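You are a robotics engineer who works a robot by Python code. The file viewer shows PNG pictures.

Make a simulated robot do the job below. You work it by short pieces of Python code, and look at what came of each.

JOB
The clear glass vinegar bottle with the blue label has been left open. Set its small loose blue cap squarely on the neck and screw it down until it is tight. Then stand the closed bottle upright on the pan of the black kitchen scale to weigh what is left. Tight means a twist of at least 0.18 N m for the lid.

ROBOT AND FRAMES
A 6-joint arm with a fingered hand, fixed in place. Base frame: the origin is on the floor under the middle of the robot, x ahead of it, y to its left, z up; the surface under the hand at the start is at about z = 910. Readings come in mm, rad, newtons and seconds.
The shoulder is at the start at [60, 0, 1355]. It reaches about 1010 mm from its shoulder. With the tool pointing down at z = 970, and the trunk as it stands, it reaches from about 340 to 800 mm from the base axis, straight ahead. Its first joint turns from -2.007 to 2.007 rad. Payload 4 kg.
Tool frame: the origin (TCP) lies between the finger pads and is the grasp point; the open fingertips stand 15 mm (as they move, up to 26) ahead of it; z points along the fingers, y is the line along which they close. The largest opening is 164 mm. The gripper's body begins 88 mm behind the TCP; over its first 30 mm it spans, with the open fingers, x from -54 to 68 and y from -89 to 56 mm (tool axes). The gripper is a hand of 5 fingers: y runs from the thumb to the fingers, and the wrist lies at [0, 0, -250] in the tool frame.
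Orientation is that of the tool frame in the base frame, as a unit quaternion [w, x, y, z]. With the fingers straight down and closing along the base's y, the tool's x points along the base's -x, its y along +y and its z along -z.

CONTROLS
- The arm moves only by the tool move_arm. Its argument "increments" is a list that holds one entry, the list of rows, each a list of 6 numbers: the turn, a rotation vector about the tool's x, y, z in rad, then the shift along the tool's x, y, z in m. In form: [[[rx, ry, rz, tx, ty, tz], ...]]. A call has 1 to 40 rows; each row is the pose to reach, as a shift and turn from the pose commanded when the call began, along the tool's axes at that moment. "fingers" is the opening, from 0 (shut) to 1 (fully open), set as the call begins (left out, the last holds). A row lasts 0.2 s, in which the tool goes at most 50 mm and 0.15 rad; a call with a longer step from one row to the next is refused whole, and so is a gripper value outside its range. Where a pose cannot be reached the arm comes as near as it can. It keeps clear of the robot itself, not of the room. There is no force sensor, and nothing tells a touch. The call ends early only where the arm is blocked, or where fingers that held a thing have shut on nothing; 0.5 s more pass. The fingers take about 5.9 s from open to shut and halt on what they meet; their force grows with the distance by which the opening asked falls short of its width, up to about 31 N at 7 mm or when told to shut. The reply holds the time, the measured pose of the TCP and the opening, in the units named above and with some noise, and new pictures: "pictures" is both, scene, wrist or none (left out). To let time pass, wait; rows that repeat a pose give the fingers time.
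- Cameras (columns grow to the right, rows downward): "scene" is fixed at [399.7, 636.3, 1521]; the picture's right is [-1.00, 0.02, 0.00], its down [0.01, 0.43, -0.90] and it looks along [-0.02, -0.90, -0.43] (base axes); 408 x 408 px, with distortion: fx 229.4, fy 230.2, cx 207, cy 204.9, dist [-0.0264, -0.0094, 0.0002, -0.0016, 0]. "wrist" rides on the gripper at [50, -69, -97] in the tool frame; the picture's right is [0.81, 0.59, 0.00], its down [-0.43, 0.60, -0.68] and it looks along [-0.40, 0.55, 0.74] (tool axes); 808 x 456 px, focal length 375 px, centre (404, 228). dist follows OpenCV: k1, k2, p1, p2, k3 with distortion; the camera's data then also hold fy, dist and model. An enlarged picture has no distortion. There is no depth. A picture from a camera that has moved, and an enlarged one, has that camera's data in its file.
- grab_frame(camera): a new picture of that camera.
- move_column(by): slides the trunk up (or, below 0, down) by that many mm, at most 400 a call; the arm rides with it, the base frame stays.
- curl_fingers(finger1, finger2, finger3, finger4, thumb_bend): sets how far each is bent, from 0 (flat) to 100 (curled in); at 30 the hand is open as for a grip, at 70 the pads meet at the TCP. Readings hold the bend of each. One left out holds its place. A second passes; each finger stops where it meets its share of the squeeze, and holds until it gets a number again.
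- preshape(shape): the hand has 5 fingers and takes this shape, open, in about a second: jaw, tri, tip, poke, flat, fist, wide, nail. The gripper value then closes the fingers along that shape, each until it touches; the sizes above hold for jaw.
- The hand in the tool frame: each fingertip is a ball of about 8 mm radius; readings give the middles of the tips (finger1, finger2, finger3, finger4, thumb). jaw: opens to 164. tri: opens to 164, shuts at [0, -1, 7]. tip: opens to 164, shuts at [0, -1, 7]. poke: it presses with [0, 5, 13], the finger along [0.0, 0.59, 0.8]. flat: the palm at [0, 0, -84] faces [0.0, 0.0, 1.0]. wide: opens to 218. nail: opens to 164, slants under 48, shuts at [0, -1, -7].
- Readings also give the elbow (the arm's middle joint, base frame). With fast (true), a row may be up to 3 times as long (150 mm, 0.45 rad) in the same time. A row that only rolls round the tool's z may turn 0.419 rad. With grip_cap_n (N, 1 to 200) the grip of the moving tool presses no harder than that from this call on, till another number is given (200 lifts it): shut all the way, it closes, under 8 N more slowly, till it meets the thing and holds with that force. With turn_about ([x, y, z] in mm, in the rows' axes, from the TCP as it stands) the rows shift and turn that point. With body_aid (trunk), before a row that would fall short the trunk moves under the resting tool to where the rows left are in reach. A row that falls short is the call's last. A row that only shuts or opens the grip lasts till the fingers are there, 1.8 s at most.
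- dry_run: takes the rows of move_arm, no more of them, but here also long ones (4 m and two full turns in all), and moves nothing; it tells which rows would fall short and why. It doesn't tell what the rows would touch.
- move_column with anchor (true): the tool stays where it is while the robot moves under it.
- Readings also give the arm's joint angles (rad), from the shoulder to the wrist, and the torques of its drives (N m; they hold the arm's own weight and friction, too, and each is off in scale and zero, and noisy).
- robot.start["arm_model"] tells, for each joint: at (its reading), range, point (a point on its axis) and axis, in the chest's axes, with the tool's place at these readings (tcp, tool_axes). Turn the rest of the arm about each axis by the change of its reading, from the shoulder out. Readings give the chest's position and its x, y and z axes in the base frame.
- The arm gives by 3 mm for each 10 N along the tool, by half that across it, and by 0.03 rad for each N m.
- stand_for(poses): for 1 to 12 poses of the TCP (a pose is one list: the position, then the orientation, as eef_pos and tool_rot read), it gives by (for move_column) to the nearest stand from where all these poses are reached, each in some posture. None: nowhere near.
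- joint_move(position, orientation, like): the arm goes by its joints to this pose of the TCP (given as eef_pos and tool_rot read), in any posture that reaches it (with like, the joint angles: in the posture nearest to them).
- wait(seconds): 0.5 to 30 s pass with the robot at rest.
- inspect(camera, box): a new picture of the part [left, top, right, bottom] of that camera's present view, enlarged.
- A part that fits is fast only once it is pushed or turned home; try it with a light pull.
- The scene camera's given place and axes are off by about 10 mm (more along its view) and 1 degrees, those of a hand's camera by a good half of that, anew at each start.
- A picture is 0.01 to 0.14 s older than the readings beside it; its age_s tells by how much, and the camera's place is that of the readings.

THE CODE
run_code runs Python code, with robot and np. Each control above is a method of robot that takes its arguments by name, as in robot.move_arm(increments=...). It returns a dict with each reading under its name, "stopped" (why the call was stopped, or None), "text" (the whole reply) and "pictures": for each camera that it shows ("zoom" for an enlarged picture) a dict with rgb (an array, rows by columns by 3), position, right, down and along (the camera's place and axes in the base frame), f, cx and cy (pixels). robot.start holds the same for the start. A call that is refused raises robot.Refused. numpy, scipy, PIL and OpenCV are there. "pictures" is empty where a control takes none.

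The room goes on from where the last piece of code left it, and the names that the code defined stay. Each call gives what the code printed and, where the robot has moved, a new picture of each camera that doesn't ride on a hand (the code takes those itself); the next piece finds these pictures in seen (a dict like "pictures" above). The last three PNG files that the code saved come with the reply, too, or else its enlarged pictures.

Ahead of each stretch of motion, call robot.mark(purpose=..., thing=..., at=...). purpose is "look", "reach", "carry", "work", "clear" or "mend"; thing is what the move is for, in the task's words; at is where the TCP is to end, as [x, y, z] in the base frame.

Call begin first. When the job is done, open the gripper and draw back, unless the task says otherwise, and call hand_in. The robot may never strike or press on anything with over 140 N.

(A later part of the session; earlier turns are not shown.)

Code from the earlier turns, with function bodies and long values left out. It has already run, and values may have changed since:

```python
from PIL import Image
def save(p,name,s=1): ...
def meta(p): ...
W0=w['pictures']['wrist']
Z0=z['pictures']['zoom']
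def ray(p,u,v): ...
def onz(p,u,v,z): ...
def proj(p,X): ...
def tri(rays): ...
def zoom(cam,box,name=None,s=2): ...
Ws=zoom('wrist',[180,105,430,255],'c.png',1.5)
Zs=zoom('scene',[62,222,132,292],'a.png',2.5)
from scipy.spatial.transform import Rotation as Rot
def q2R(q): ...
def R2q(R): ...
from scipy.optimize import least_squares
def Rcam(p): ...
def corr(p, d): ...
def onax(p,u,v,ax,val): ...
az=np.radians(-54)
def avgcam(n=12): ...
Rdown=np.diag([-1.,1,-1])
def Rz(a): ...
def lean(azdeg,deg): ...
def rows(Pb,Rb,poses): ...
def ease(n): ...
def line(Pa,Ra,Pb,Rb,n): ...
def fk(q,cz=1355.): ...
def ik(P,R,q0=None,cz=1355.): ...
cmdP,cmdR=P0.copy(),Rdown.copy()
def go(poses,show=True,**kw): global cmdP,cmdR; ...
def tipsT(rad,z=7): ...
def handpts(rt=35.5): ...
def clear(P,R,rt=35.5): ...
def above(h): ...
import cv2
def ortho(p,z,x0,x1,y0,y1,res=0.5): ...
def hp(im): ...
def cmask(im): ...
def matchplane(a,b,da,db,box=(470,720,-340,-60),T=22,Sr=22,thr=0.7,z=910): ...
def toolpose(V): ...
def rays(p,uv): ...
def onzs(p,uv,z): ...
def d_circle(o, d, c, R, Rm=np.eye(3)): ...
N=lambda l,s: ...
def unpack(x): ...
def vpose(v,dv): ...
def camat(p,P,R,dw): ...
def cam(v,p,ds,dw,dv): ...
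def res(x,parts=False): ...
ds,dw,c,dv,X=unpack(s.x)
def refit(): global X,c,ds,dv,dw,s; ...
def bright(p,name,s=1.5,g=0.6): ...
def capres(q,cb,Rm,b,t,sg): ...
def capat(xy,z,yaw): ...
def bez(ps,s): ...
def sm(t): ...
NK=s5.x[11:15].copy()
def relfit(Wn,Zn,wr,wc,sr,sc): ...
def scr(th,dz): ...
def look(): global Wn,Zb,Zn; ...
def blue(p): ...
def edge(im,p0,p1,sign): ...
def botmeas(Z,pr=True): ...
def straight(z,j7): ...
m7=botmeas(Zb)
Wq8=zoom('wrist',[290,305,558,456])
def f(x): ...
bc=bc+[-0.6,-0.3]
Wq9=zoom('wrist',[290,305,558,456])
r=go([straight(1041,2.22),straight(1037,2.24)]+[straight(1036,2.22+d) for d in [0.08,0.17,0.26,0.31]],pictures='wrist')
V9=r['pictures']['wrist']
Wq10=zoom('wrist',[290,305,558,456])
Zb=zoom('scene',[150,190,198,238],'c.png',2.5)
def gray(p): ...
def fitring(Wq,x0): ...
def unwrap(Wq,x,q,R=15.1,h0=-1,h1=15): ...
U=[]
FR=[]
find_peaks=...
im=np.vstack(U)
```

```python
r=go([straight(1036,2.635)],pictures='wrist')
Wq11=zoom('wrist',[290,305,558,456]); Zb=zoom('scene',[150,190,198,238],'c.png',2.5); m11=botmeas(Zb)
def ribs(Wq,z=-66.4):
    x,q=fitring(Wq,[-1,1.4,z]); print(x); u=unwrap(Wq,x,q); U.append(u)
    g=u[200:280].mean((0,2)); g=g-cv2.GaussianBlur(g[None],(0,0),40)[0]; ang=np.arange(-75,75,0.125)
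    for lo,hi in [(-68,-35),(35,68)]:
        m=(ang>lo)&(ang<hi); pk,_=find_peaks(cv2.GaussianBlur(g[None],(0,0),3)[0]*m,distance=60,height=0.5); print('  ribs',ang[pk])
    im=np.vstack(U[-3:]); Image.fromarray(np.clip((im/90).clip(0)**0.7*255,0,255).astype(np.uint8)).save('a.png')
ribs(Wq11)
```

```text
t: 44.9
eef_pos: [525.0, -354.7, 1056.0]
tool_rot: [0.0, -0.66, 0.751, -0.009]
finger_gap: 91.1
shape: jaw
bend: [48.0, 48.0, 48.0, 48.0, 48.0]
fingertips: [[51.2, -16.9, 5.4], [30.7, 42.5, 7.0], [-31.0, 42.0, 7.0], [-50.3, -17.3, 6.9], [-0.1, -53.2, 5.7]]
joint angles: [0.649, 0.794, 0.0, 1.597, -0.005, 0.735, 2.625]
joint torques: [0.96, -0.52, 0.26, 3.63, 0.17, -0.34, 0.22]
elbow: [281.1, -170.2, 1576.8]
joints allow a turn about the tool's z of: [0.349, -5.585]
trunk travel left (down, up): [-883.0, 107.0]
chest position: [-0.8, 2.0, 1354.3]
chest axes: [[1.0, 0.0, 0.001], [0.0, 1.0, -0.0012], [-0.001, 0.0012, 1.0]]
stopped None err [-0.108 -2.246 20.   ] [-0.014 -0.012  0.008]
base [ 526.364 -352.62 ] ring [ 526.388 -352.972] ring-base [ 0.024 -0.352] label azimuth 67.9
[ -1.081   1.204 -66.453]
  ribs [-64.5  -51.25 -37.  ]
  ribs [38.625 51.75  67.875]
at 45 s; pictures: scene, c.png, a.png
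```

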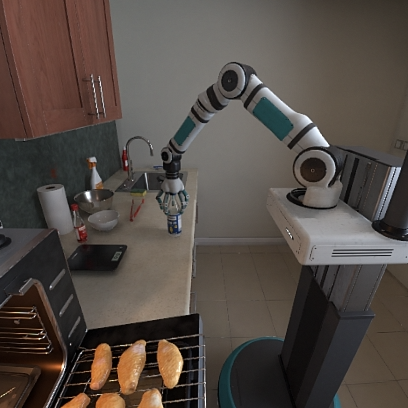

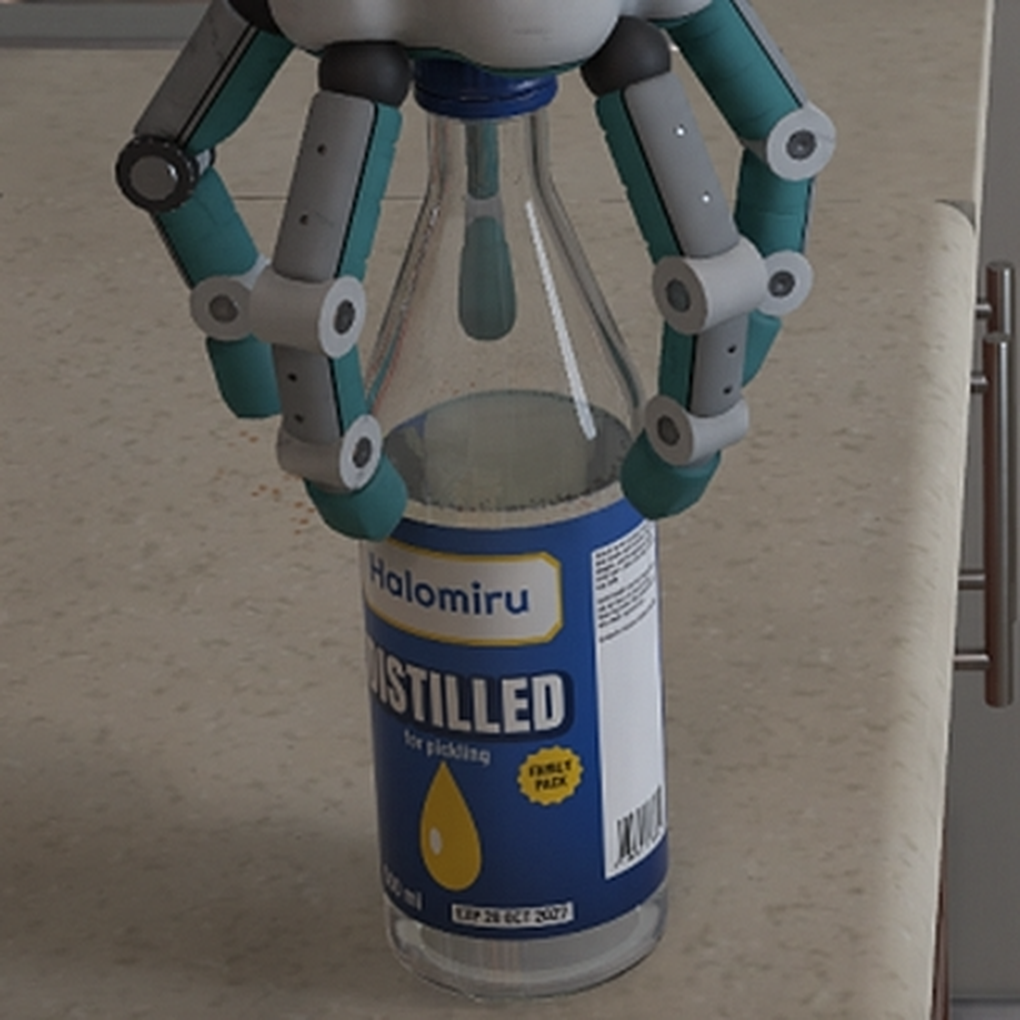

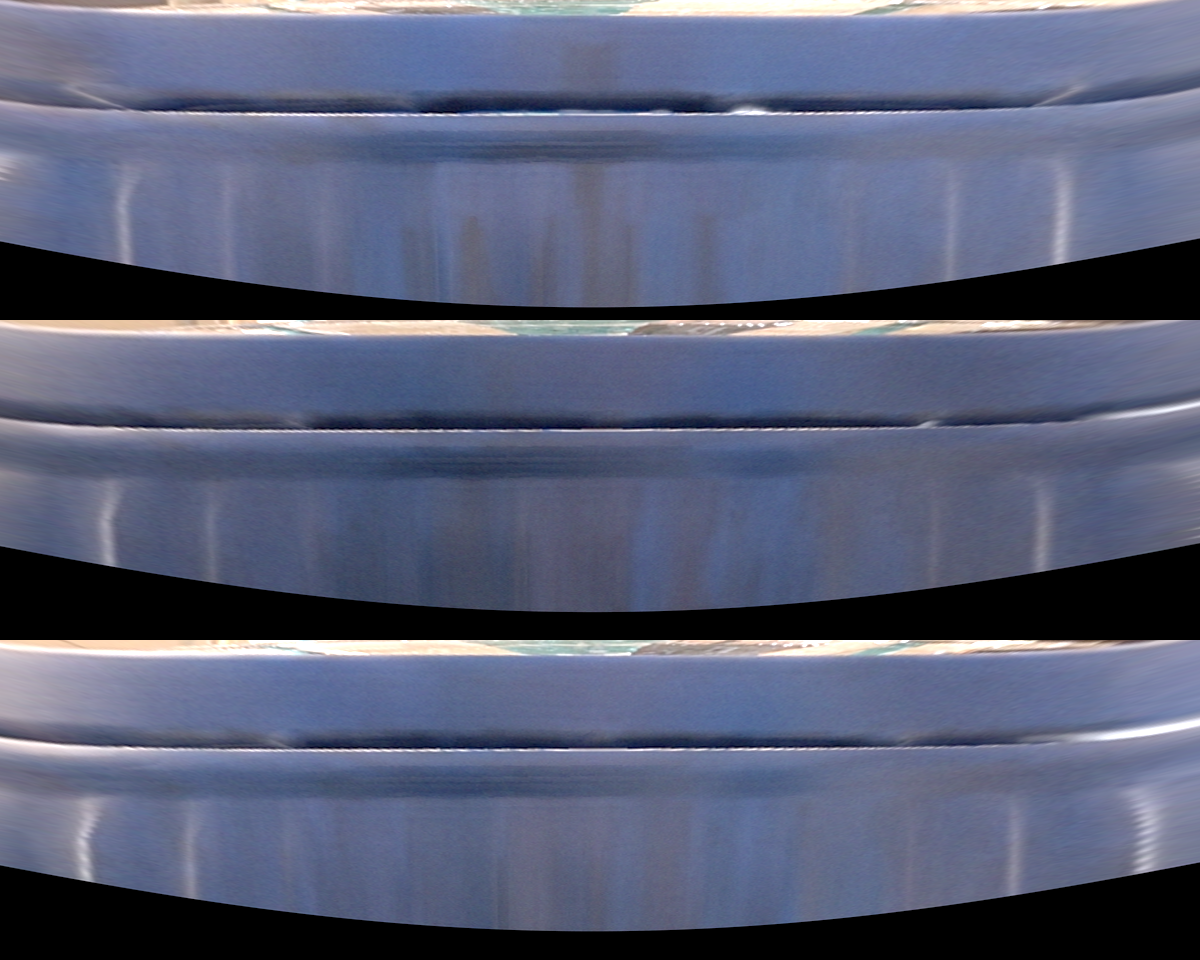

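```python
# scale outline, with the calibrated cameras
qa=cam(0,Ws,ds,dw,dv); qs=corr(Zs,ds)
for a in [(510,35),(865,390),(465,650),(240,260)]: print(onz(qa,a[0]/1.5,a[1]/1.5,930.5))
for a in [(280,327),(970,327),(775,690),(75,555)]: print(onz(qs,a[0]/2.5,a[1]/2.5,930.5))
print('sauce',onz(qs,308/2.5,272/2.5,911.5),'mills',onz(corr(W0,dw),476/1.5,445/1.5,911.5),onz(corr(W0,dw),547/1.5,432/1.5,911.5))
SC=np.array([842.,-151.])
Rc=lean(143,30)@Rz(-2.214-2.513)@Rdown
def neck(xy,z,R): return np.r_[xy,z]-R@[0,0,5.0],R
Rsc=Rz(np.radians(26))@Rc
for P,R in [neck(bc,1121.5,Rc),neck(SC,1160,Rsc),neck(SC,1140,Rsc)]: print(P,P-R[:,2]*250,ik(P,R,r['joint angles']))
print(robot.dry_run(increments=[rows(cmdP,cmdR,[straight(1069,2.635),neck(bc,1121.5,Rc),neck(bc,1165,Rc),neck(SC,1165,Rsc),neck(SC,1138,Rsc)])])['text'])
bot=m11[0].copy()
pp=line(*straight(1069,2.635),*neck(bc,1121.5,Rc),8)
for i,(P,R) in enumerate(pp):
    g=max(91-28*(0.2*(i+1)+0.25),56); print(i,g,[(float(a),b) for a,b in clear(P+[0,0,2.8],R,(g+16)/2)][:2])
```

```text
[ 720.09  -237.603  930.5  ]
[718.49  -70.448 930.5  ]
[938.135 -65.385 930.5  ]
[ 855.728 -236.111  930.5  ]
[ 931.783 -232.344  930.5  ]
[ 718.477 -232.525  930.5  ]
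[720.975 -64.014 930.5  ]
[ 935.018 -120.778  930.5  ]
sauce [ 955.257 -291.83   911.5  ] mills [998.881 105.179 911.5  ] [893.397 143.189 911.5  ]
[ 523.112 -350.95  1125.83 ] [ 423.282 -275.723 1342.336] (array([ 0.651,  0.464, -0.   ,  2.071,  0.026,  0.084,  2.48 ]), np.float64(5.818673734783716e-29))
[ 839.546 -150.523 1164.33 ] [ 716.843 -126.672 1380.836] (array([ 0.191,  0.884,  0.   ,  1.206, -0.001,  0.528,  2.512]), np.float64(2.669849742797577e-22))
[ 839.546 -150.523 1144.33 ] [ 716.843 -126.672 1360.836] (array([ 0.191,  0.913, -0.   ,  1.209, -0.001,  0.497,  2.512]), np.float64(1.7458397419660962e-22))
every row is in reach
fingertips at the last pose, as now bent (base frame): [[872.0, -189.0, 1160.0], [818.0, -198.0, 1129.0], [796.0, -143.0, 1110.0], [837.0, -98.0, 1129.0], [883.0, -128.0, 1159.0]]
0 78.4 [(8.5, 'th'), (8.9, 'f4')]
1 72.8 [(8.2, 'f4'), (8.4, 'f3')]
2 67.19999999999999 [(7.2, 'f3'), (8.3, 'f4')]
3 61.599999999999994 [(6.3, 'f3'), (9.0, 'f4')]
4 56.0 [(5.5, 'f3'), (9.0, 'th')]
5 56 [(6.3, 'f3'), (7.9, 'th')]
6 56 [(6.3, 'f3'), (8.2, 'th')]
7 56 [(6.3, 'f3'), (8.5, 'th')]
at 45 s; pictures: scene
```

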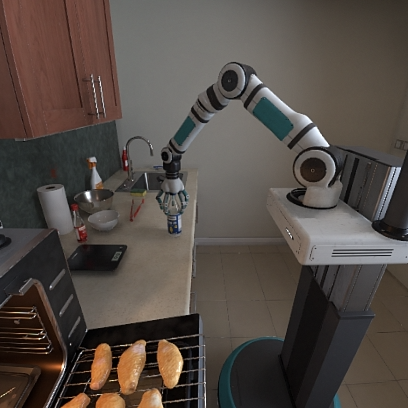

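```python
Rc=Rsc.copy()
pp=line(*straight(1069,2.635),*neck(bc,1121.5,Rc),10); q=r['joint angles']
for P,R in pp+line(*neck(bc,1160,Rc),*neck(SC,1160,Rc),6): q=ik(P,R,q)[0]; print(q)
cl=min(clear(P+[0,0,2.8],R,(max(91-28*(0.2*(i+1)+0.25),60)+16)/2)[0][0] for i,(P,R) in enumerate(pp)); print('clearance',cl)
d=robot.dry_run(increments=[rows(cmdP,cmdR,[straight(1069,2.635)]+pp+[neck(bc,1165,Rc),neck(SC,1165,Rsc),neck(SC,1138,Rsc)])])['text']; print(d)
assert d.startswith('every') and cl>3
robot.mark(purpose='clear',thing='blue cap',at=[float(v) for v in straight(1071,2.635)[0]])
r=go([straight(z,2.635) for z in [1041,1050,1059,1069]],show=False); print(r['eef_pos'],r['joint torques'])
Zb=zoom('scene',[150,190,198,238]); m12=botmeas(Zb); Wq12=zoom('wrist',[290,305,558,456])
assert np.linalg.norm(m12[0]-m11[0])<2.5
bc=bc+[0.6,0.3]+(m12[0]-m7[0])*0.7
robot.mark(purpose='reach',thing='vinegar bottle',at=[float(v) for v in neck(bc,1123,Rc)[0]])
r=go(line(cmdP,cmdR,*neck(bc,1121.5,Rc),10),fingers=0.37,pictures='wrist')
V13=r['pictures']['wrist']; bright(V13,'a.png',1.5,0.8); P,R=toolpose(V13); print(P+R@[0,0,5])
Zn=zoom('scene',[150,165,205,220]); bright(Zn,'b.png',2.5,0.7); Zb=zoom('scene',[150,190,198,238]); m13=botmeas(Zb); bright(Wq12,'c.png',1.5,0.5)
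```

```text
[0.651 0.755 0.    1.619 0.003 0.754 2.609]
[ 0.655  0.726 -0.     1.66   0.016  0.702  2.552]
[ 0.662  0.686 -0.     1.718  0.046  0.628  2.459]
[0.674 0.641 0.    1.783 0.103 0.542 2.322]
[ 0.69   0.597 -0.     1.848  0.204  0.456  2.133]
[0.709 0.559 0.    1.907 0.366 0.385 1.881]
[0.73  0.53  0.    1.954 0.581 0.339 1.581]
[ 0.75   0.51  -0.     1.988  0.797  0.323  1.292]
[0.764 0.499 0.    2.009 0.95  0.325 1.089]
[0.77  0.495 0.    2.016 1.005 0.329 1.016]
[ 0.713  0.43  -0.     1.989  0.786  0.359  1.295]
[ 0.58   0.482 -0.     1.905  0.634  0.325  1.561]
[0.429 0.577 0.    1.747 0.371 0.329 1.951]
[ 0.303  0.703 -0.     1.529  0.144  0.393  2.281]
[ 0.22   0.826 -0.     1.311  0.03   0.482  2.459]
[ 0.191  0.884 -0.     1.206 -0.001  0.528  2.512]
clearance 5.1
every row is in reach
fingertips at the last pose, as now bent (base frame): [[872.0, -189.0, 1160.0], [818.0, -198.0, 1129.0], [796.0, -143.0, 1110.0], [837.0, -98.0, 1129.0], [883.0, -128.0, 1159.0]]
[524.8, -352.6, 1069.9] [0.27, -21.68, 0.24, -8.48, 0.08, -0.07, -0.01]
base [ 526.376 -352.624] ring [ 526.483 -352.976] ring-base [ 0.107 -0.352] label azimuth 67.8
t: 49.0
eef_pos: [522.9, -352.1, 1128.3]
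tool_rot: [-0.093, 0.815, -0.518, 0.241]
finger_gap: 60.4
shape: jaw
bend: [55.0, 55.0, 55.0, 55.0, 55.0]
fingertips: [[36.8, -11.7, 6.0], [22.1, 31.5, 7.0], [-21.4, 31.5, 6.9], [-35.7, -12.2, 6.5], [0.2, -37.6, 5.8]]
joint angles: [0.768, 0.49, 0.0, 2.016, 0.993, 0.325, 1.031]
joint torques: [0.39, -17.92, 0.25, -7.67, 0.33, -0.2, 0.05]
elbow: [207.1, -140.3, 1650.0]
joints allow a turn about the tool's z of: [1.92, -4.014]
trunk travel left (down, up): [-883.0, 107.0]
chest position: [0.6, -0.7, 1355.2]
chest axes: [[1.0, 0.0, -0.001], [0.0, 1.0, 0.0004], [0.001, -0.0004, 1.0]]
stopped None err [-1.465 -0.182  2.47 ] [-0.002  0.001 -0.001]
[ 527.007 -353.502 1125.194]
base [ 526.384 -352.625] ring [ 526.996 -353.403] ring-base [ 0.612 -0.778] label azimuth 67.9
at 49 s; pictures: scene, a.png, b.png, c.png
```

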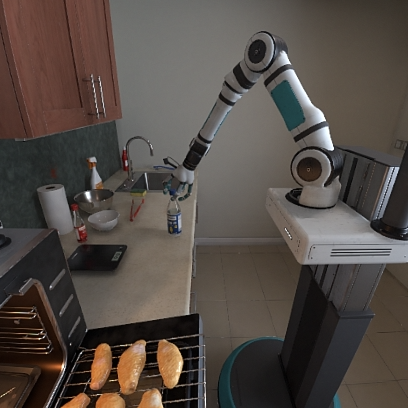

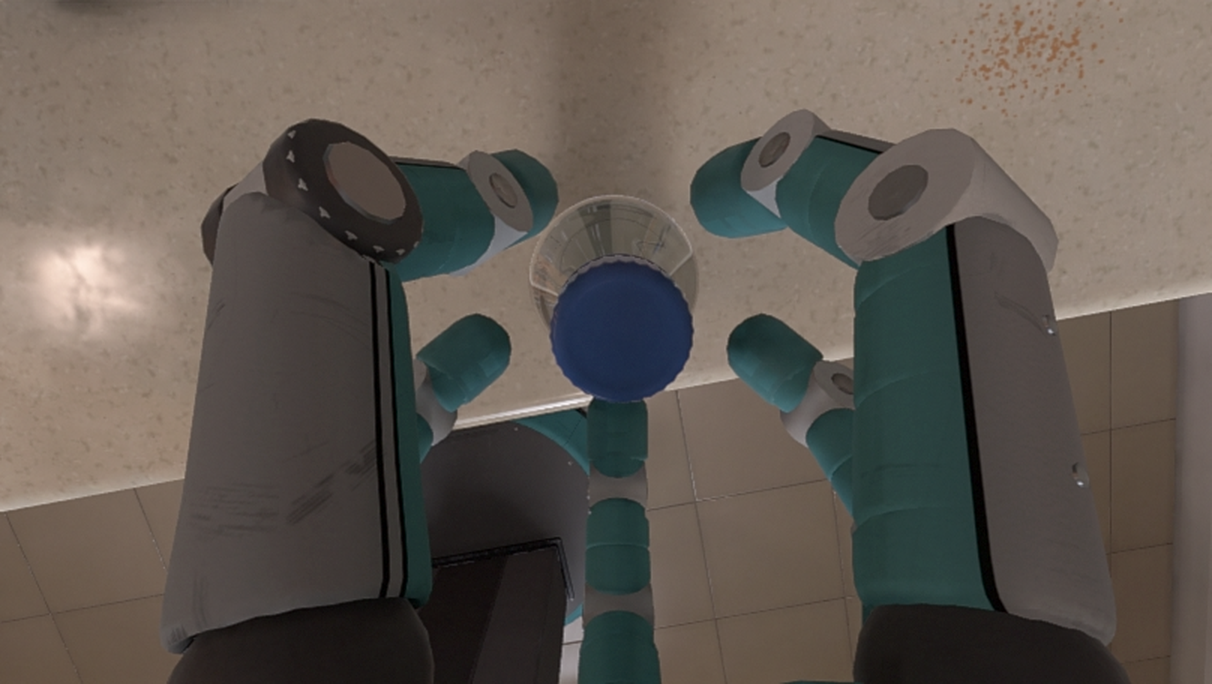

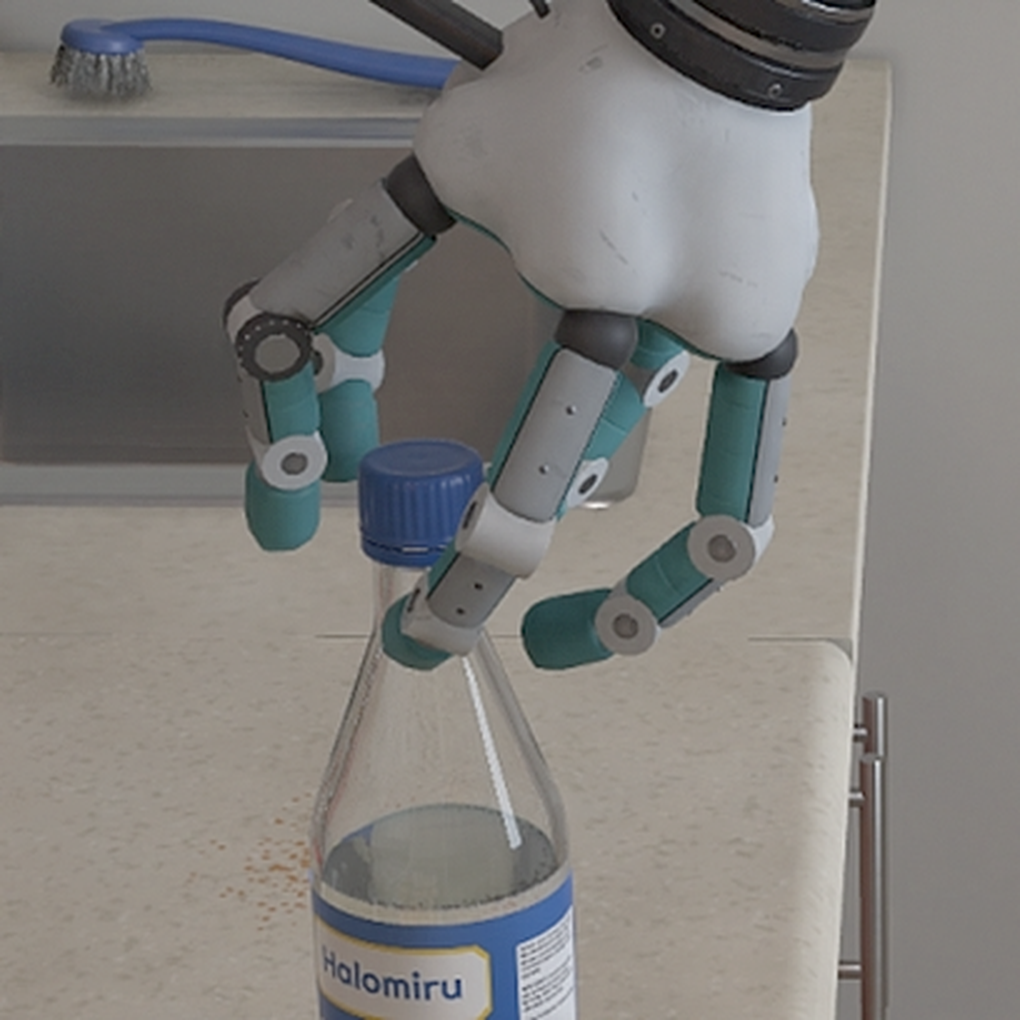

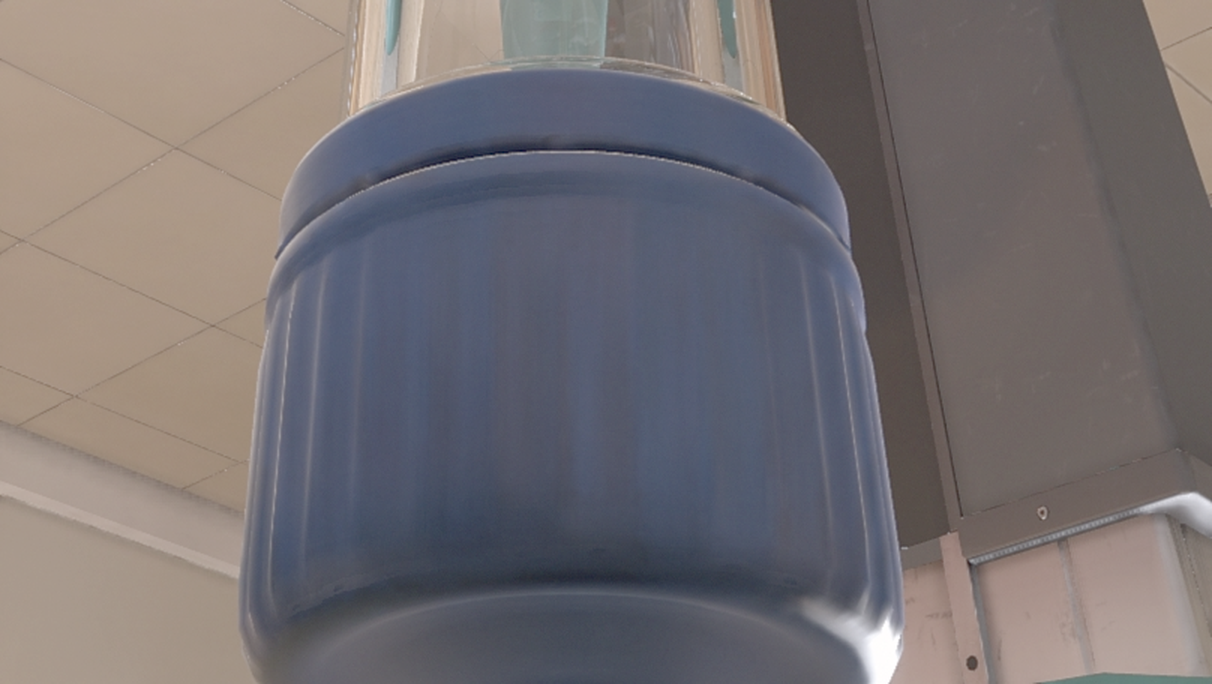

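```python
r=go([(cmdP,cmdR)],fingers=0.0); rG=r
Zb=zoom('scene',[150,190,198,238]); m14=botmeas(Zb); Zg=zoom('scene',[140,175,210,245]); bright(Zg,'a.png',2.5,0.8)
rad=[np.hypot(t[0],t[1]) for t in r['fingertips']]; print(rad)
PG=cmdP.copy()
V=robot.grab_frame(camera='wrist')['pictures']['wrist']; VG=V; bright(V,'b.png',1.5,0.8)
```

```text
t: 51.2
eef_pos: [522.7, -352.0, 1127.3]
tool_rot: [-0.089, 0.816, -0.519, 0.238]
finger_gap: 28.8
shape: jaw
bend: [63.0, 66.0, 64.0, 66.0, 62.0]
fingertips: [[20.9, -7.5, 5.8], [11.3, 14.7, 6.7], [-12.2, 16.9, 5.5], [-17.9, -6.6, 6.5], [0.7, -21.5, 6.4]]
joint angles: [0.764, 0.49, 0.0, 2.014, 0.956, 0.323, 1.068]
joint torques: [-0.78, -17.45, 0.16, -8.49, 0.53, -0.11, 0.03]
elbow: [203.9, -138.3, 1647.1]
joints allow a turn about the tool's z of: [1.92, -4.014]
trunk travel left (down, up): [-883.0, 107.0]
chest position: [0.4, -0.7, 1355.2]
chest axes: [[1.0, 0.0, -0.0009], [0.0, 1.0, 0.0004], [0.0009, -0.0004, 1.0]]
stopped None err [-1.665 -0.082  1.47 ] [-0.005  0.011 -0.003]
base [ 526.407 -352.506] ring [ 526.253 -353.191] ring-base [-0.153 -0.684] label azimuth 68.4
[np.float64(22.204954402114858), np.float64(18.541305239923105), np.float64(20.843464203437968), np.float64(19.077997798511245), np.float64(21.51139233057684)]
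at 51 s; pictures: scene, a.png, b.png
```

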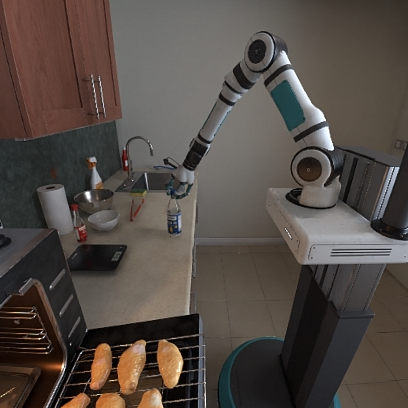

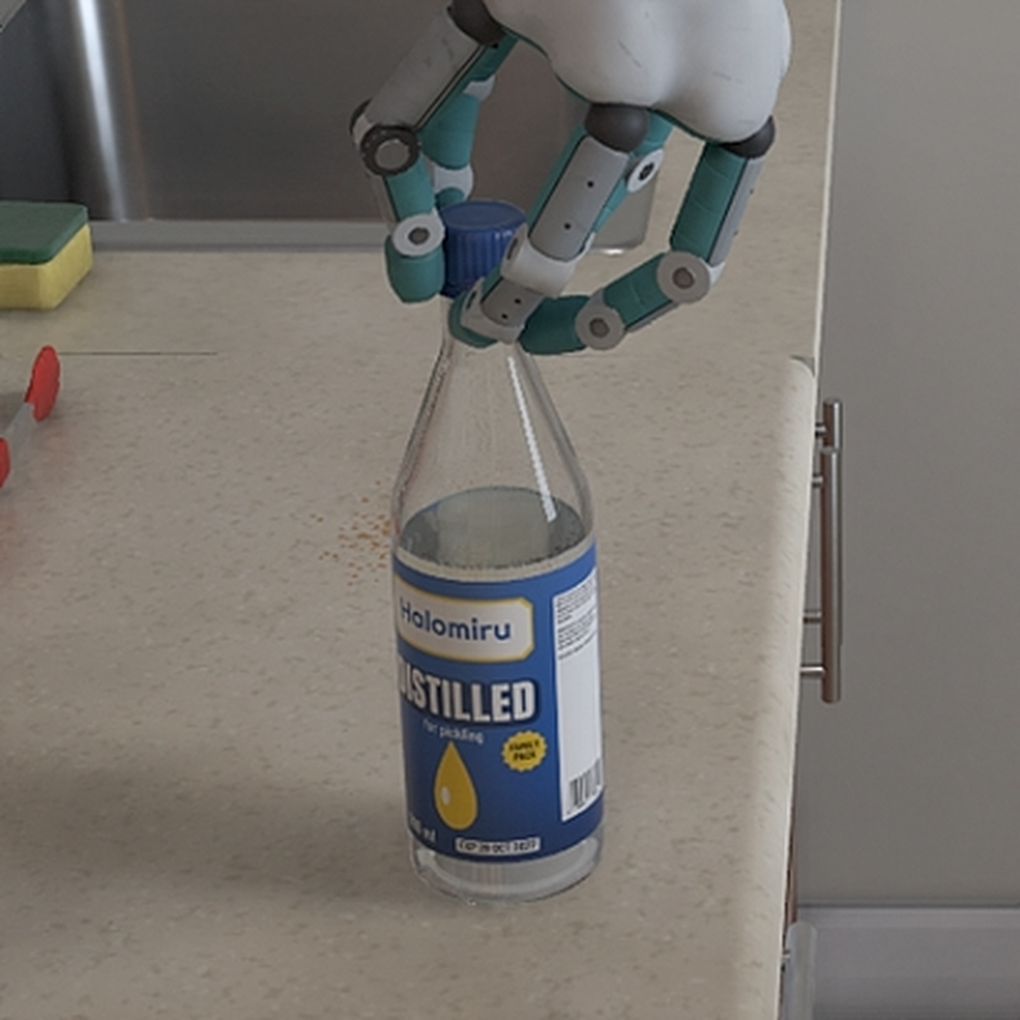

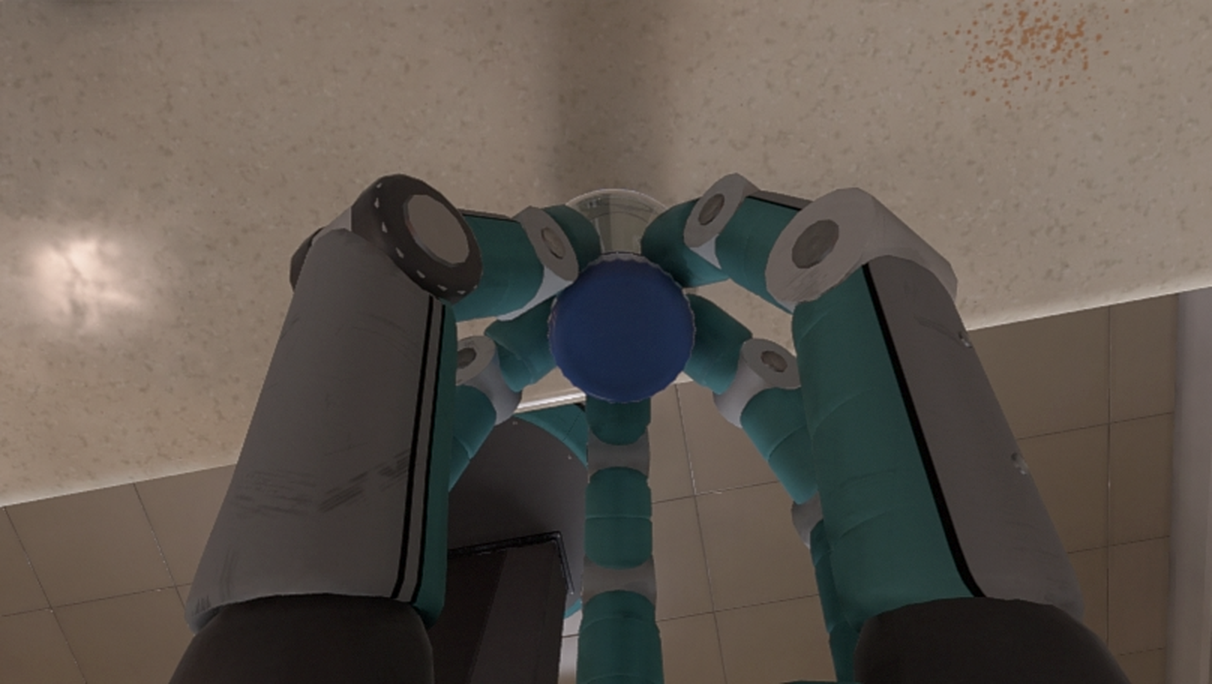

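```python
PS=PG+np.r_[SC-[526.4,-353.3],19]
robot.mark(purpose='carry',thing='vinegar bottle',at=[float(v) for v in PS])
r=go(line(cmdP,cmdR,PG+[2,1,26],cmdR,5),pictures='wrist'); bright(r['pictures']['wrist'],'b.png',1.5,0.8)
Zg2=zoom('scene',[140,175,210,245]); bright(Zg2,'a.png',2.5,0.8)
```

```text
t: 53.2
eef_pos: [526.5, -352.5, 1152.4]
tool_rot: [-0.093, 0.815, -0.519, 0.24]
finger_gap: 28.3
shape: jaw
bend: [65.0, 66.0, 67.0, 66.0, 63.0]
fingertips: [[19.3, -6.8, 6.3], [8.6, 15.0, 6.1], [-8.6, 15.1, 3.7], [-16.9, -5.5, 4.5], [0.4, -21.6, 5.0]]
joint angles: [0.763, 0.438, 0.0, 2.012, 0.867, 0.358, 1.169]
joint torques: [0.03, -21.4, 0.19, -11.59, 0.74, -0.49, 0.04]
elbow: [195.5, -130.3, 1658.7]
joints allow a turn about the tool's z of: [1.745, -4.189]
trunk travel left (down, up): [-883.0, 107.0]
chest position: [2.3, -0.2, 1354.8]
chest axes: [[1.0, 0.0, -0.0015], [0.0, 1.0, 0.0007], [0.0015, -0.0007, 1.0]]
stopped None err [ 0.135 -1.582  0.57 ] [-0.001  0.003 -0.003]
at 53 s; pictures: scene, b.png, a.png
```

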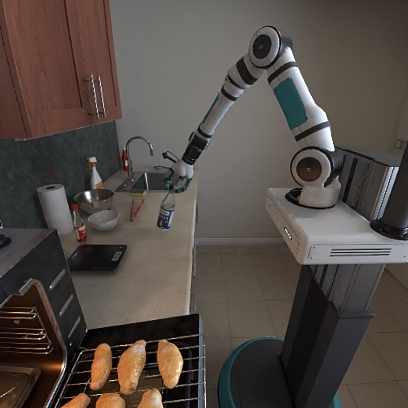

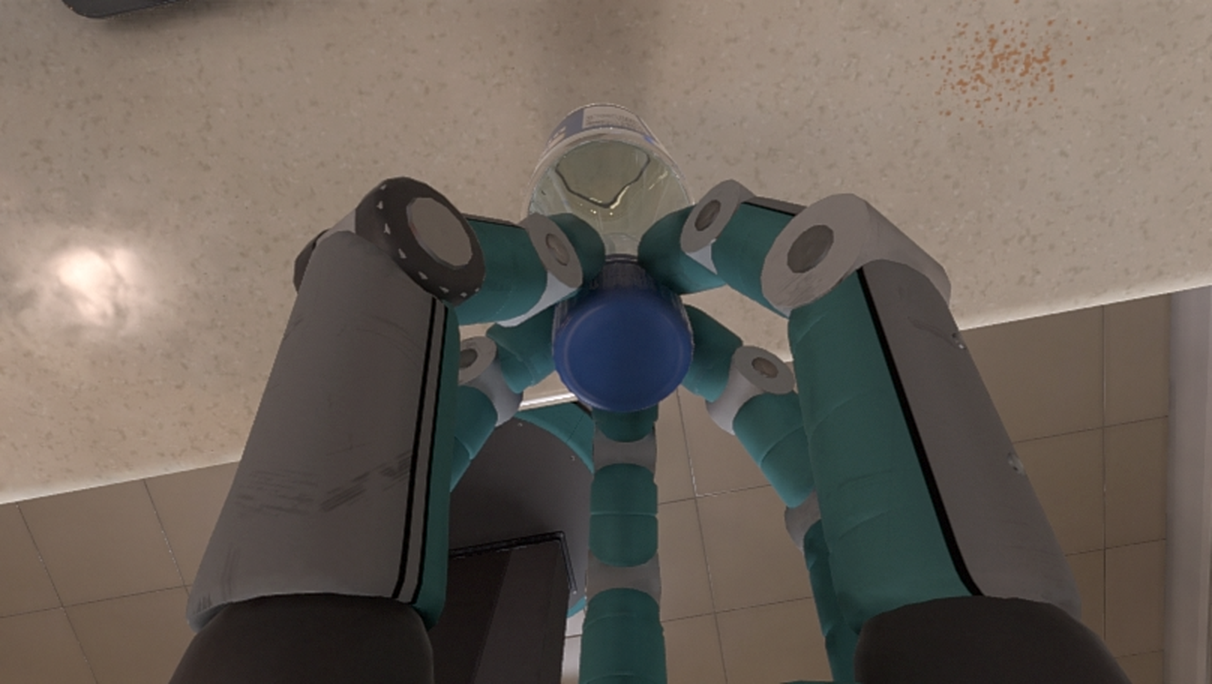

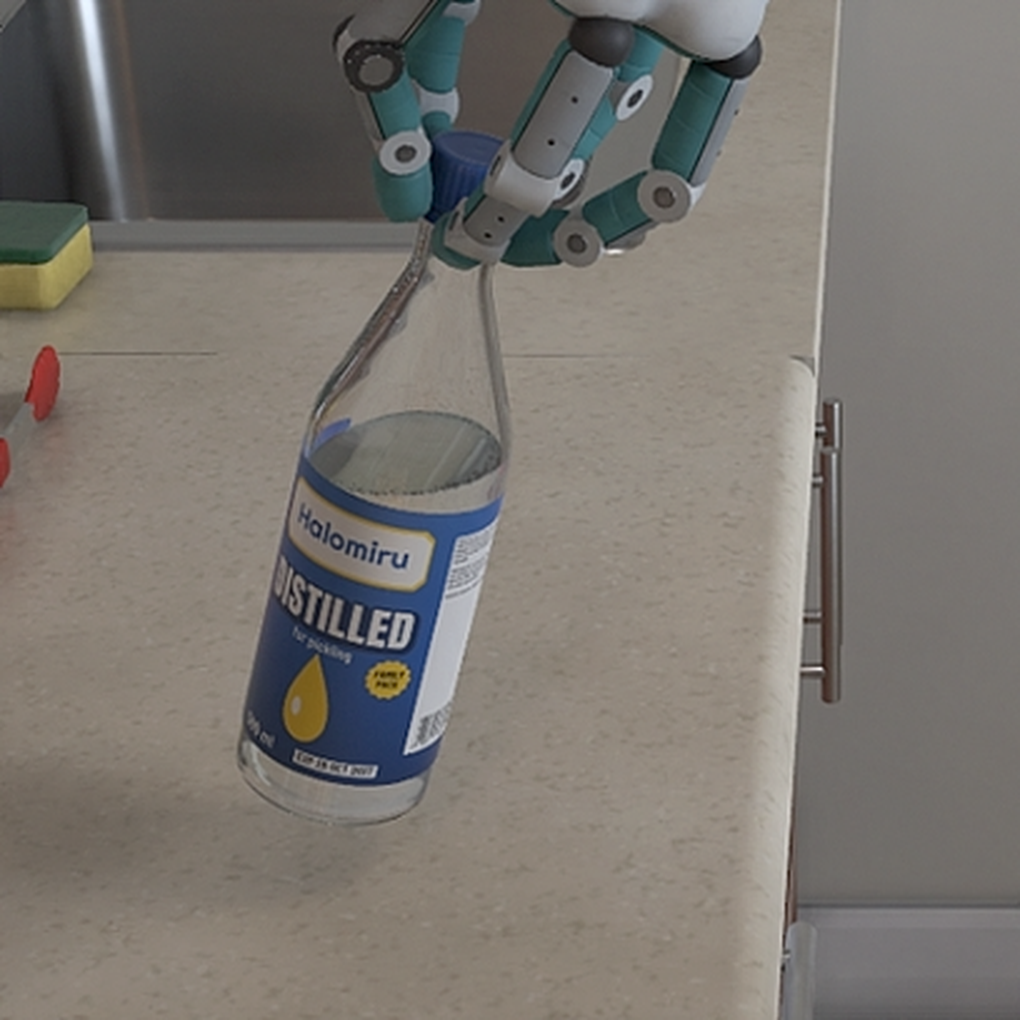

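```python
HN=213.0  # ring's lower edge above the base
def botfit(Z,V,slab,sside,scap,wcap,wside,x0):
    qs,qw=corr(Z,ds),corr(V,dw)
    def f(x):
        Rm=Rot.from_rotvec([x[3],x[4],0]).as_matrix(); a=Rm[:,2]; nk=x[:3]; sh=x[5:8]; base=nk-a*HN; l=[]
        l+=list(d_circle(*rays(qs,slab),base+sh+a*19,33.0,Rm)/0.3)
        if len(scap): l+=list((d_circle(*rays(qs,scap),nk+sh+a*20.7,c[4]-2,Rm)-2)/0.4)
        l+=list((d_circle(*rays(qw,wcap),nk+a*20.7,c[4]-2,Rm)-2)/0.3)
        for q,uv,o_ in [(qs,sside,nk+sh),(qw,wside,nk)]:
            if not len(uv): continue
            o,d=rays(q,uv); n=np.cross(d,a); n/=np.linalg.norm(n,axis=1)[:,None]; l+=list((np.abs(n@(o_-o))-33)/0.5)
        return np.r_[l,sh/1.2]
    s=least_squares(f,np.r_[x0,0,0,0],loss='soft_l1'); x=s.x; a=Rot.from_rotvec([x[3],x[4],0]).as_matrix()[:,2]; base=x[:3]-a*HN
    u=np.array([0,0,-1.])+a*a[2]; u/=np.linalg.norm(u); low=base+a*3+u*30-[0,0,3]
    print('neck',x[:3],'tilt',np.degrees(np.arccos(a[2])).round(2),'toward',np.degrees(np.arctan2(a[1],a[0])).round(1),'base',base,'low',low,'sh',x[5:],'rms',np.sqrt(np.mean(s.fun**2)).round(2))
    return x[:3],a,base,low
V15=robot.grab_frame(camera='wrist')['pictures']['wrist']
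nk,a,base,low=botfit(Zg2,V15,N([(245,745),(265,766),(300,781),(350,788),(400,783),(425,773)],2.5),N([(298,462),(241,725),(502,505),(433,757)],2.5),N([(470,131),(445,135),(495,138)],2.5),
 N([(622,412),(580,397),(556,362),(665,397),(690,362)],1.5),N([(555,130),(535,170),(655,132),(680,172)],1.5),[529,-352,1147,0,-0.25])
print(np.abs(V15['rgb'].astype(float)-r['pictures']['wrist']['rgb']).mean())
bright(V15,'a.png',1.5,0.8)
q=corr(Z0,ds); print('tongs',onz(q,212,180,915),onz(q,237,138,920),'bowl',onz(q,150,197,912))
```

```text
neck [ 529.034 -351.989 1145.128] tilt 15.7 toward 174.6 base [ 586.418 -357.464  940.077] low [ 556.859 -354.644  931.846] sh [0.497 1.964 1.116] rms 1.82
11.174865924092408
tongs [ 777.483 -491.331  915.   ] [ 773.471 -740.148  920.   ] bowl [ 899.689 -412.636  912.   ]
at 53 s; pictures: a.png
```

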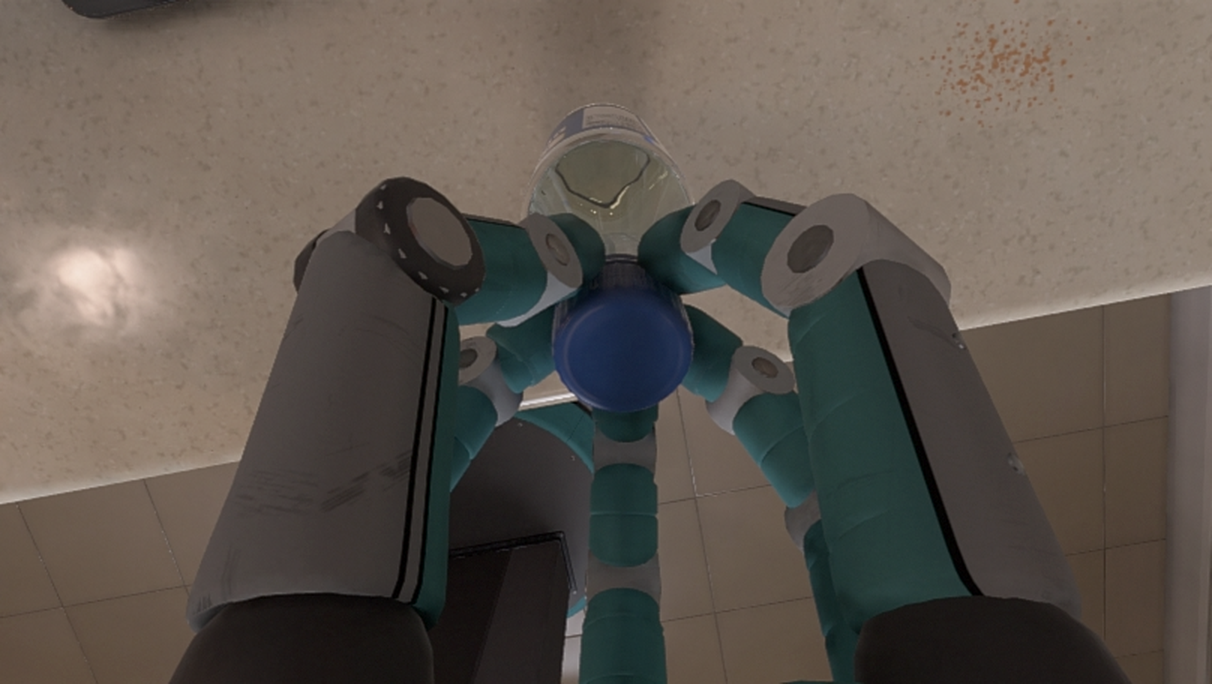

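```python
SC=np.array([838.,-151.])
nkT=cmdR.T@(nk-cmdP); print(nkT)   # neck point in the commanded tool frame
R20=lean(174.6,-10)@cmdR
n1=np.array([SC[0]-33,SC[1]+3,1164.])
n=20; ts=np.arange(1,n+1)/n; rv=Rot.from_matrix(R20@cmdR.T).as_rotvec()
def mj(t): return t**3*(10-15*t+6*t*t)
path=[]
for t in ts:
    s_=0.5*(sm(t)+mj(t)); R=Rot.from_rotvec(rv*s_).as_matrix()@cmdR
    X_=bez([nk,nk+[50,40,30],n1+[-110,-50,14],n1],s_); path.append((X_-R@nkT,R))
print([ (P-R[:,2]*250).round(0).tolist() for P,R in path[9::2]])
d=robot.dry_run(increments=[rows(cmdP,cmdR,path)])['text']; assert d.startswith('every'),d
r=go(path,pictures='wrist'); V16=robot.grab_frame(camera='wrist')['pictures']['wrist']; bright(V16,'b.png',1.5,0.8)
Zg3=zoom('scene',[55,190,140,275]); bright(Zg3,'a.png',2.5,0.8)
Zw=zoom('scene',[30,90,190,250]); bright(Zw,'c.png',2.5,0.8)
```

```text
[-0.096  1.05   7.216]
[[539.0, -231.0, 1405.0], [596.0, -192.0, 1408.0], [650.0, -161.0, 1409.0], [690.0, -140.0, 1408.0], [713.0, -130.0, 1406.0], [720.0, -127.0, 1406.0]]
t: 58.3
eef_pos: [802.7, -146.3, 1171.4]
tool_rot: [-0.057, 0.833, -0.526, 0.165]
finger_gap: 28.6
shape: jaw
bend: [65.0, 66.0, 67.0, 66.0, 62.0]
fingertips: [[18.3, -6.7, 5.6], [10.7, 13.2, 6.3], [-9.6, 13.3, 4.8], [-17.3, -5.1, 4.3], [0.4, -21.6, 5.0]]
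joint angles: [0.192, 0.845, 0.0, 1.204, -0.021, 0.74, 2.52]
joint torques: [0.29, -30.9, 0.14, -13.69, 0.09, -1.23, -0.02]
elbow: [344.9, -54.6, 1561.8]
joints allow a turn about the tool's z of: [0.349, -5.411]
trunk travel left (down, up): [-883.0, 107.0]
chest position: [3.1, -0.3, 1354.6]
chest axes: [[1.0, 0.0, -0.003], [0.0, 1.0, -0.0002], [0.003, 0.0002, 1.0]]
stopped None err [-0.831  0.743  0.321] [ 0.002 -0.001  0.001]
at 58 s; pictures: scene, b.png, a.png, c.png
```

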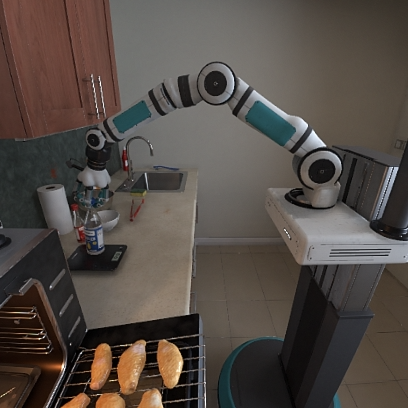

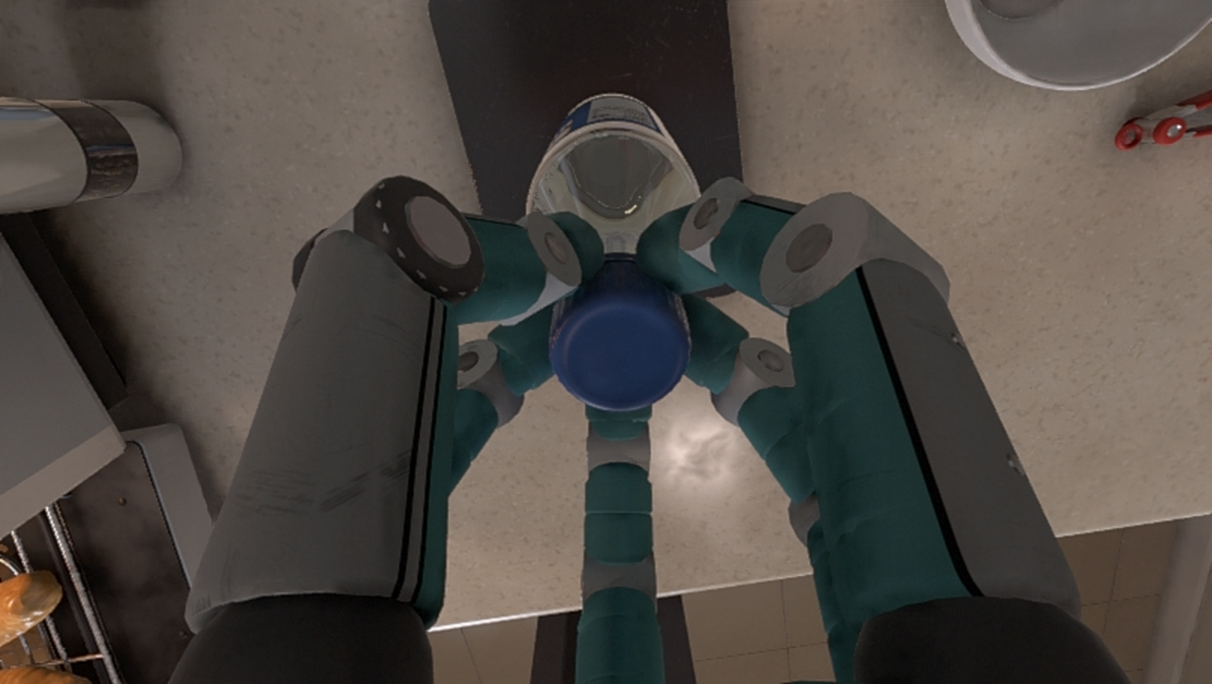

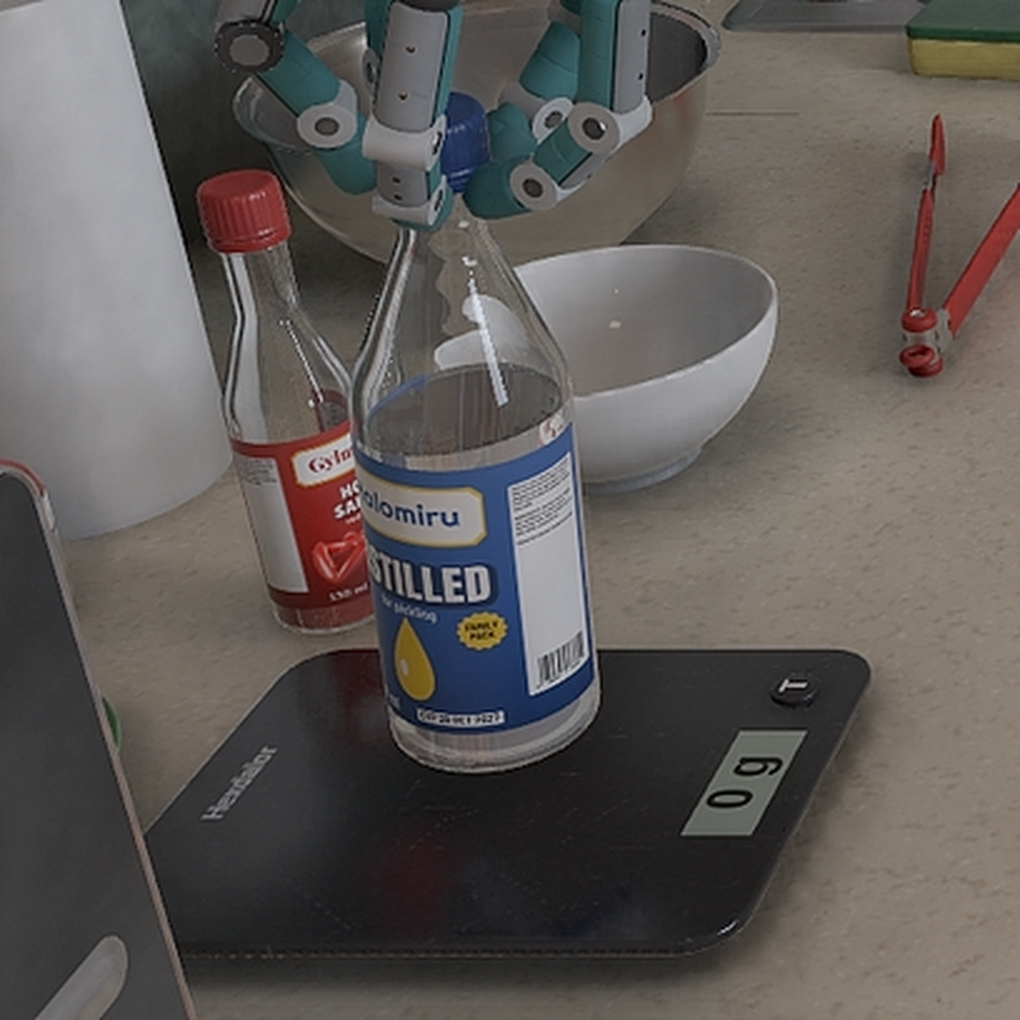

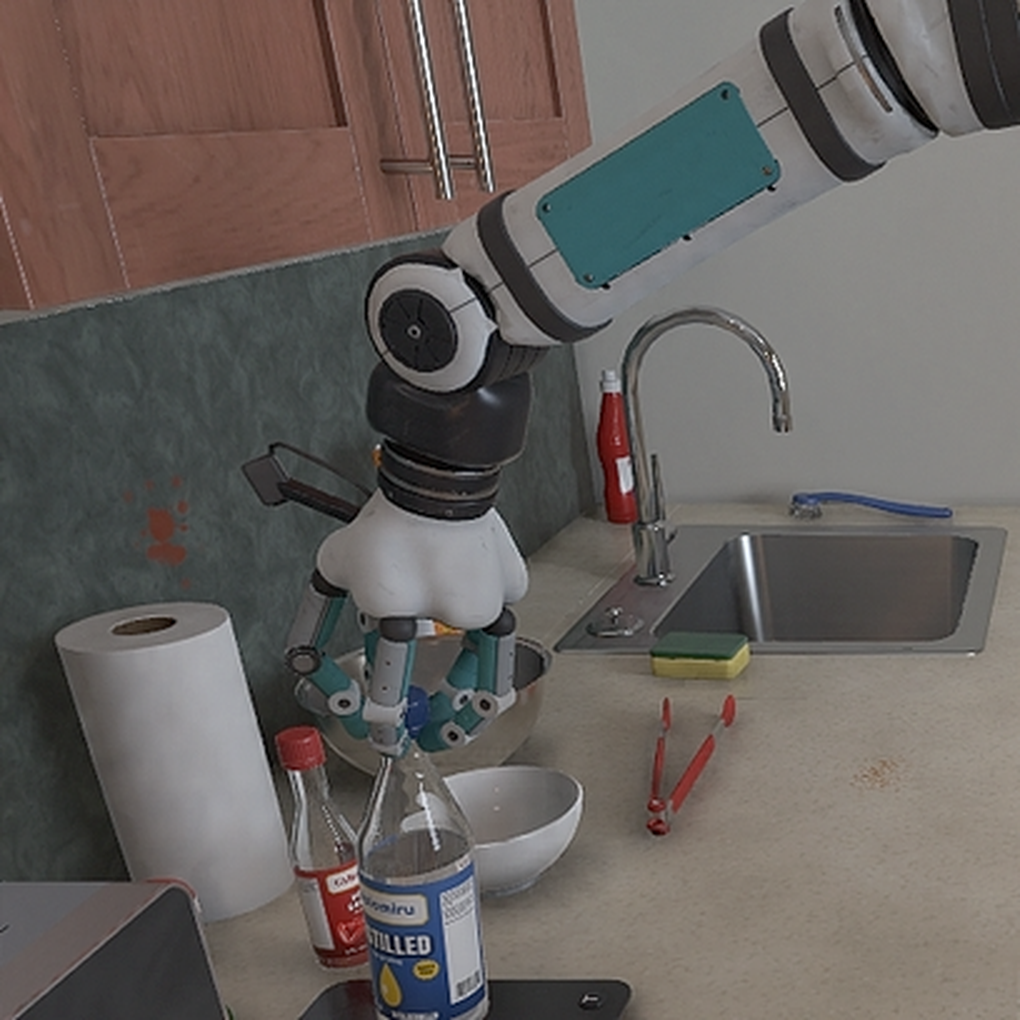

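```python
nk,a,base,low=botfit(Zg3,V16,N([(392,712),(415,727),(460,733),(510,728),(560,710),(590,686)],2.5),N([(355,455),(385,690),(574,425),(596,670)],2.5),N([(455,92),(475,100)],2.5),
 N([(620,411),(578,397),(553,360),(663,397),(688,360)],1.5),N([(563,122),(540,165),(664,124),(688,165)],1.5),[805,-148,1164,0,-0.14])
print(cmdR.T@(nk-cmdP))
```

```text
neck [ 805.443 -147.223 1164.414] tilt 6.8 toward 162.0 base [ 829.419 -155.009  952.911] low [ 800.749 -145.699  949.339] sh [-1.629 -1.664  0.563] rms 1.03
[-0.528  0.218  6.913]
at 58 s; pictures: none, as the robot has not moved
```

```python
nkT=cmdR.T@(nk-cmdP); dirn=-a[:2]/np.linalg.norm(a[:2]); t0=np.arccos(a[2])
piv=np.r_[low[:2]+[5,3],930.5]
def nkat(t,press): return piv+np.r_[dirn*(30*np.cos(t)-HN*np.sin(t)),HN*np.cos(t)+30*np.sin(t)-press]
X0=nkat(t0,0.5)
pts_=[nk+(X0-nk)*[u,u,s_] for u,s_ in [(0.2,0.12),(0.6,0.4),(0.9,0.68),(1,0.88),(1,1)]]+[nkat(t0,3.0)]+[nkat(t0*(1-s_),4.5) for s_ in ease(7)]
print(pts_[-1])
r=go([(X_-cmdR@nkT,cmdR) for X_ in pts_],pictures='wrist'); V17=robot.grab_frame(camera='wrist')['pictures']['wrist']; bright(V17,'b.png',1.5,0.8)
Zg4=zoom('scene',[55,190,140,275]); bright(Zg4,'a.png',2.5,0.8)
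```

```text
[ 834.282 -151.965 1139.   ]
t: 61.3
eef_pos: [830.0, -152.4, 1147.9]
tool_rot: [-0.056, 0.833, -0.527, 0.16]
finger_gap: 28.9
shape: jaw
bend: [64.0, 67.0, 67.0, 66.0, 62.0]
fingertips: [[18.3, -6.7, 5.6], [9.9, 11.1, 5.4], [-10.5, 12.5, 3.5], [-17.3, -7.3, 5.6], [0.6, -21.8, 4.6]]
joint angles: [0.194, 0.979, 0.0, 1.023, -0.016, 0.798, 2.517]
joint torques: [0.85, -27.99, 0.19, -12.44, -0.03, -1.42, -0.07]
elbow: [368.2, -61.6, 1518.8]
joints allow a turn about the tool's z of: [0.349, -5.411]
trunk travel left (down, up): [-883.0, 107.0]
chest position: [3.2, 1.4, 1355.0]
chest axes: [[1.0, 0.0, -0.0024], [0.0, 1.0, -0.0003], [0.0024, 0.0003, 1.0]]
stopped None err [-2.37  -0.616  2.235] [ 0.006  0.009 -0.   ]
at 61 s; pictures: scene, b.png, a.png
```

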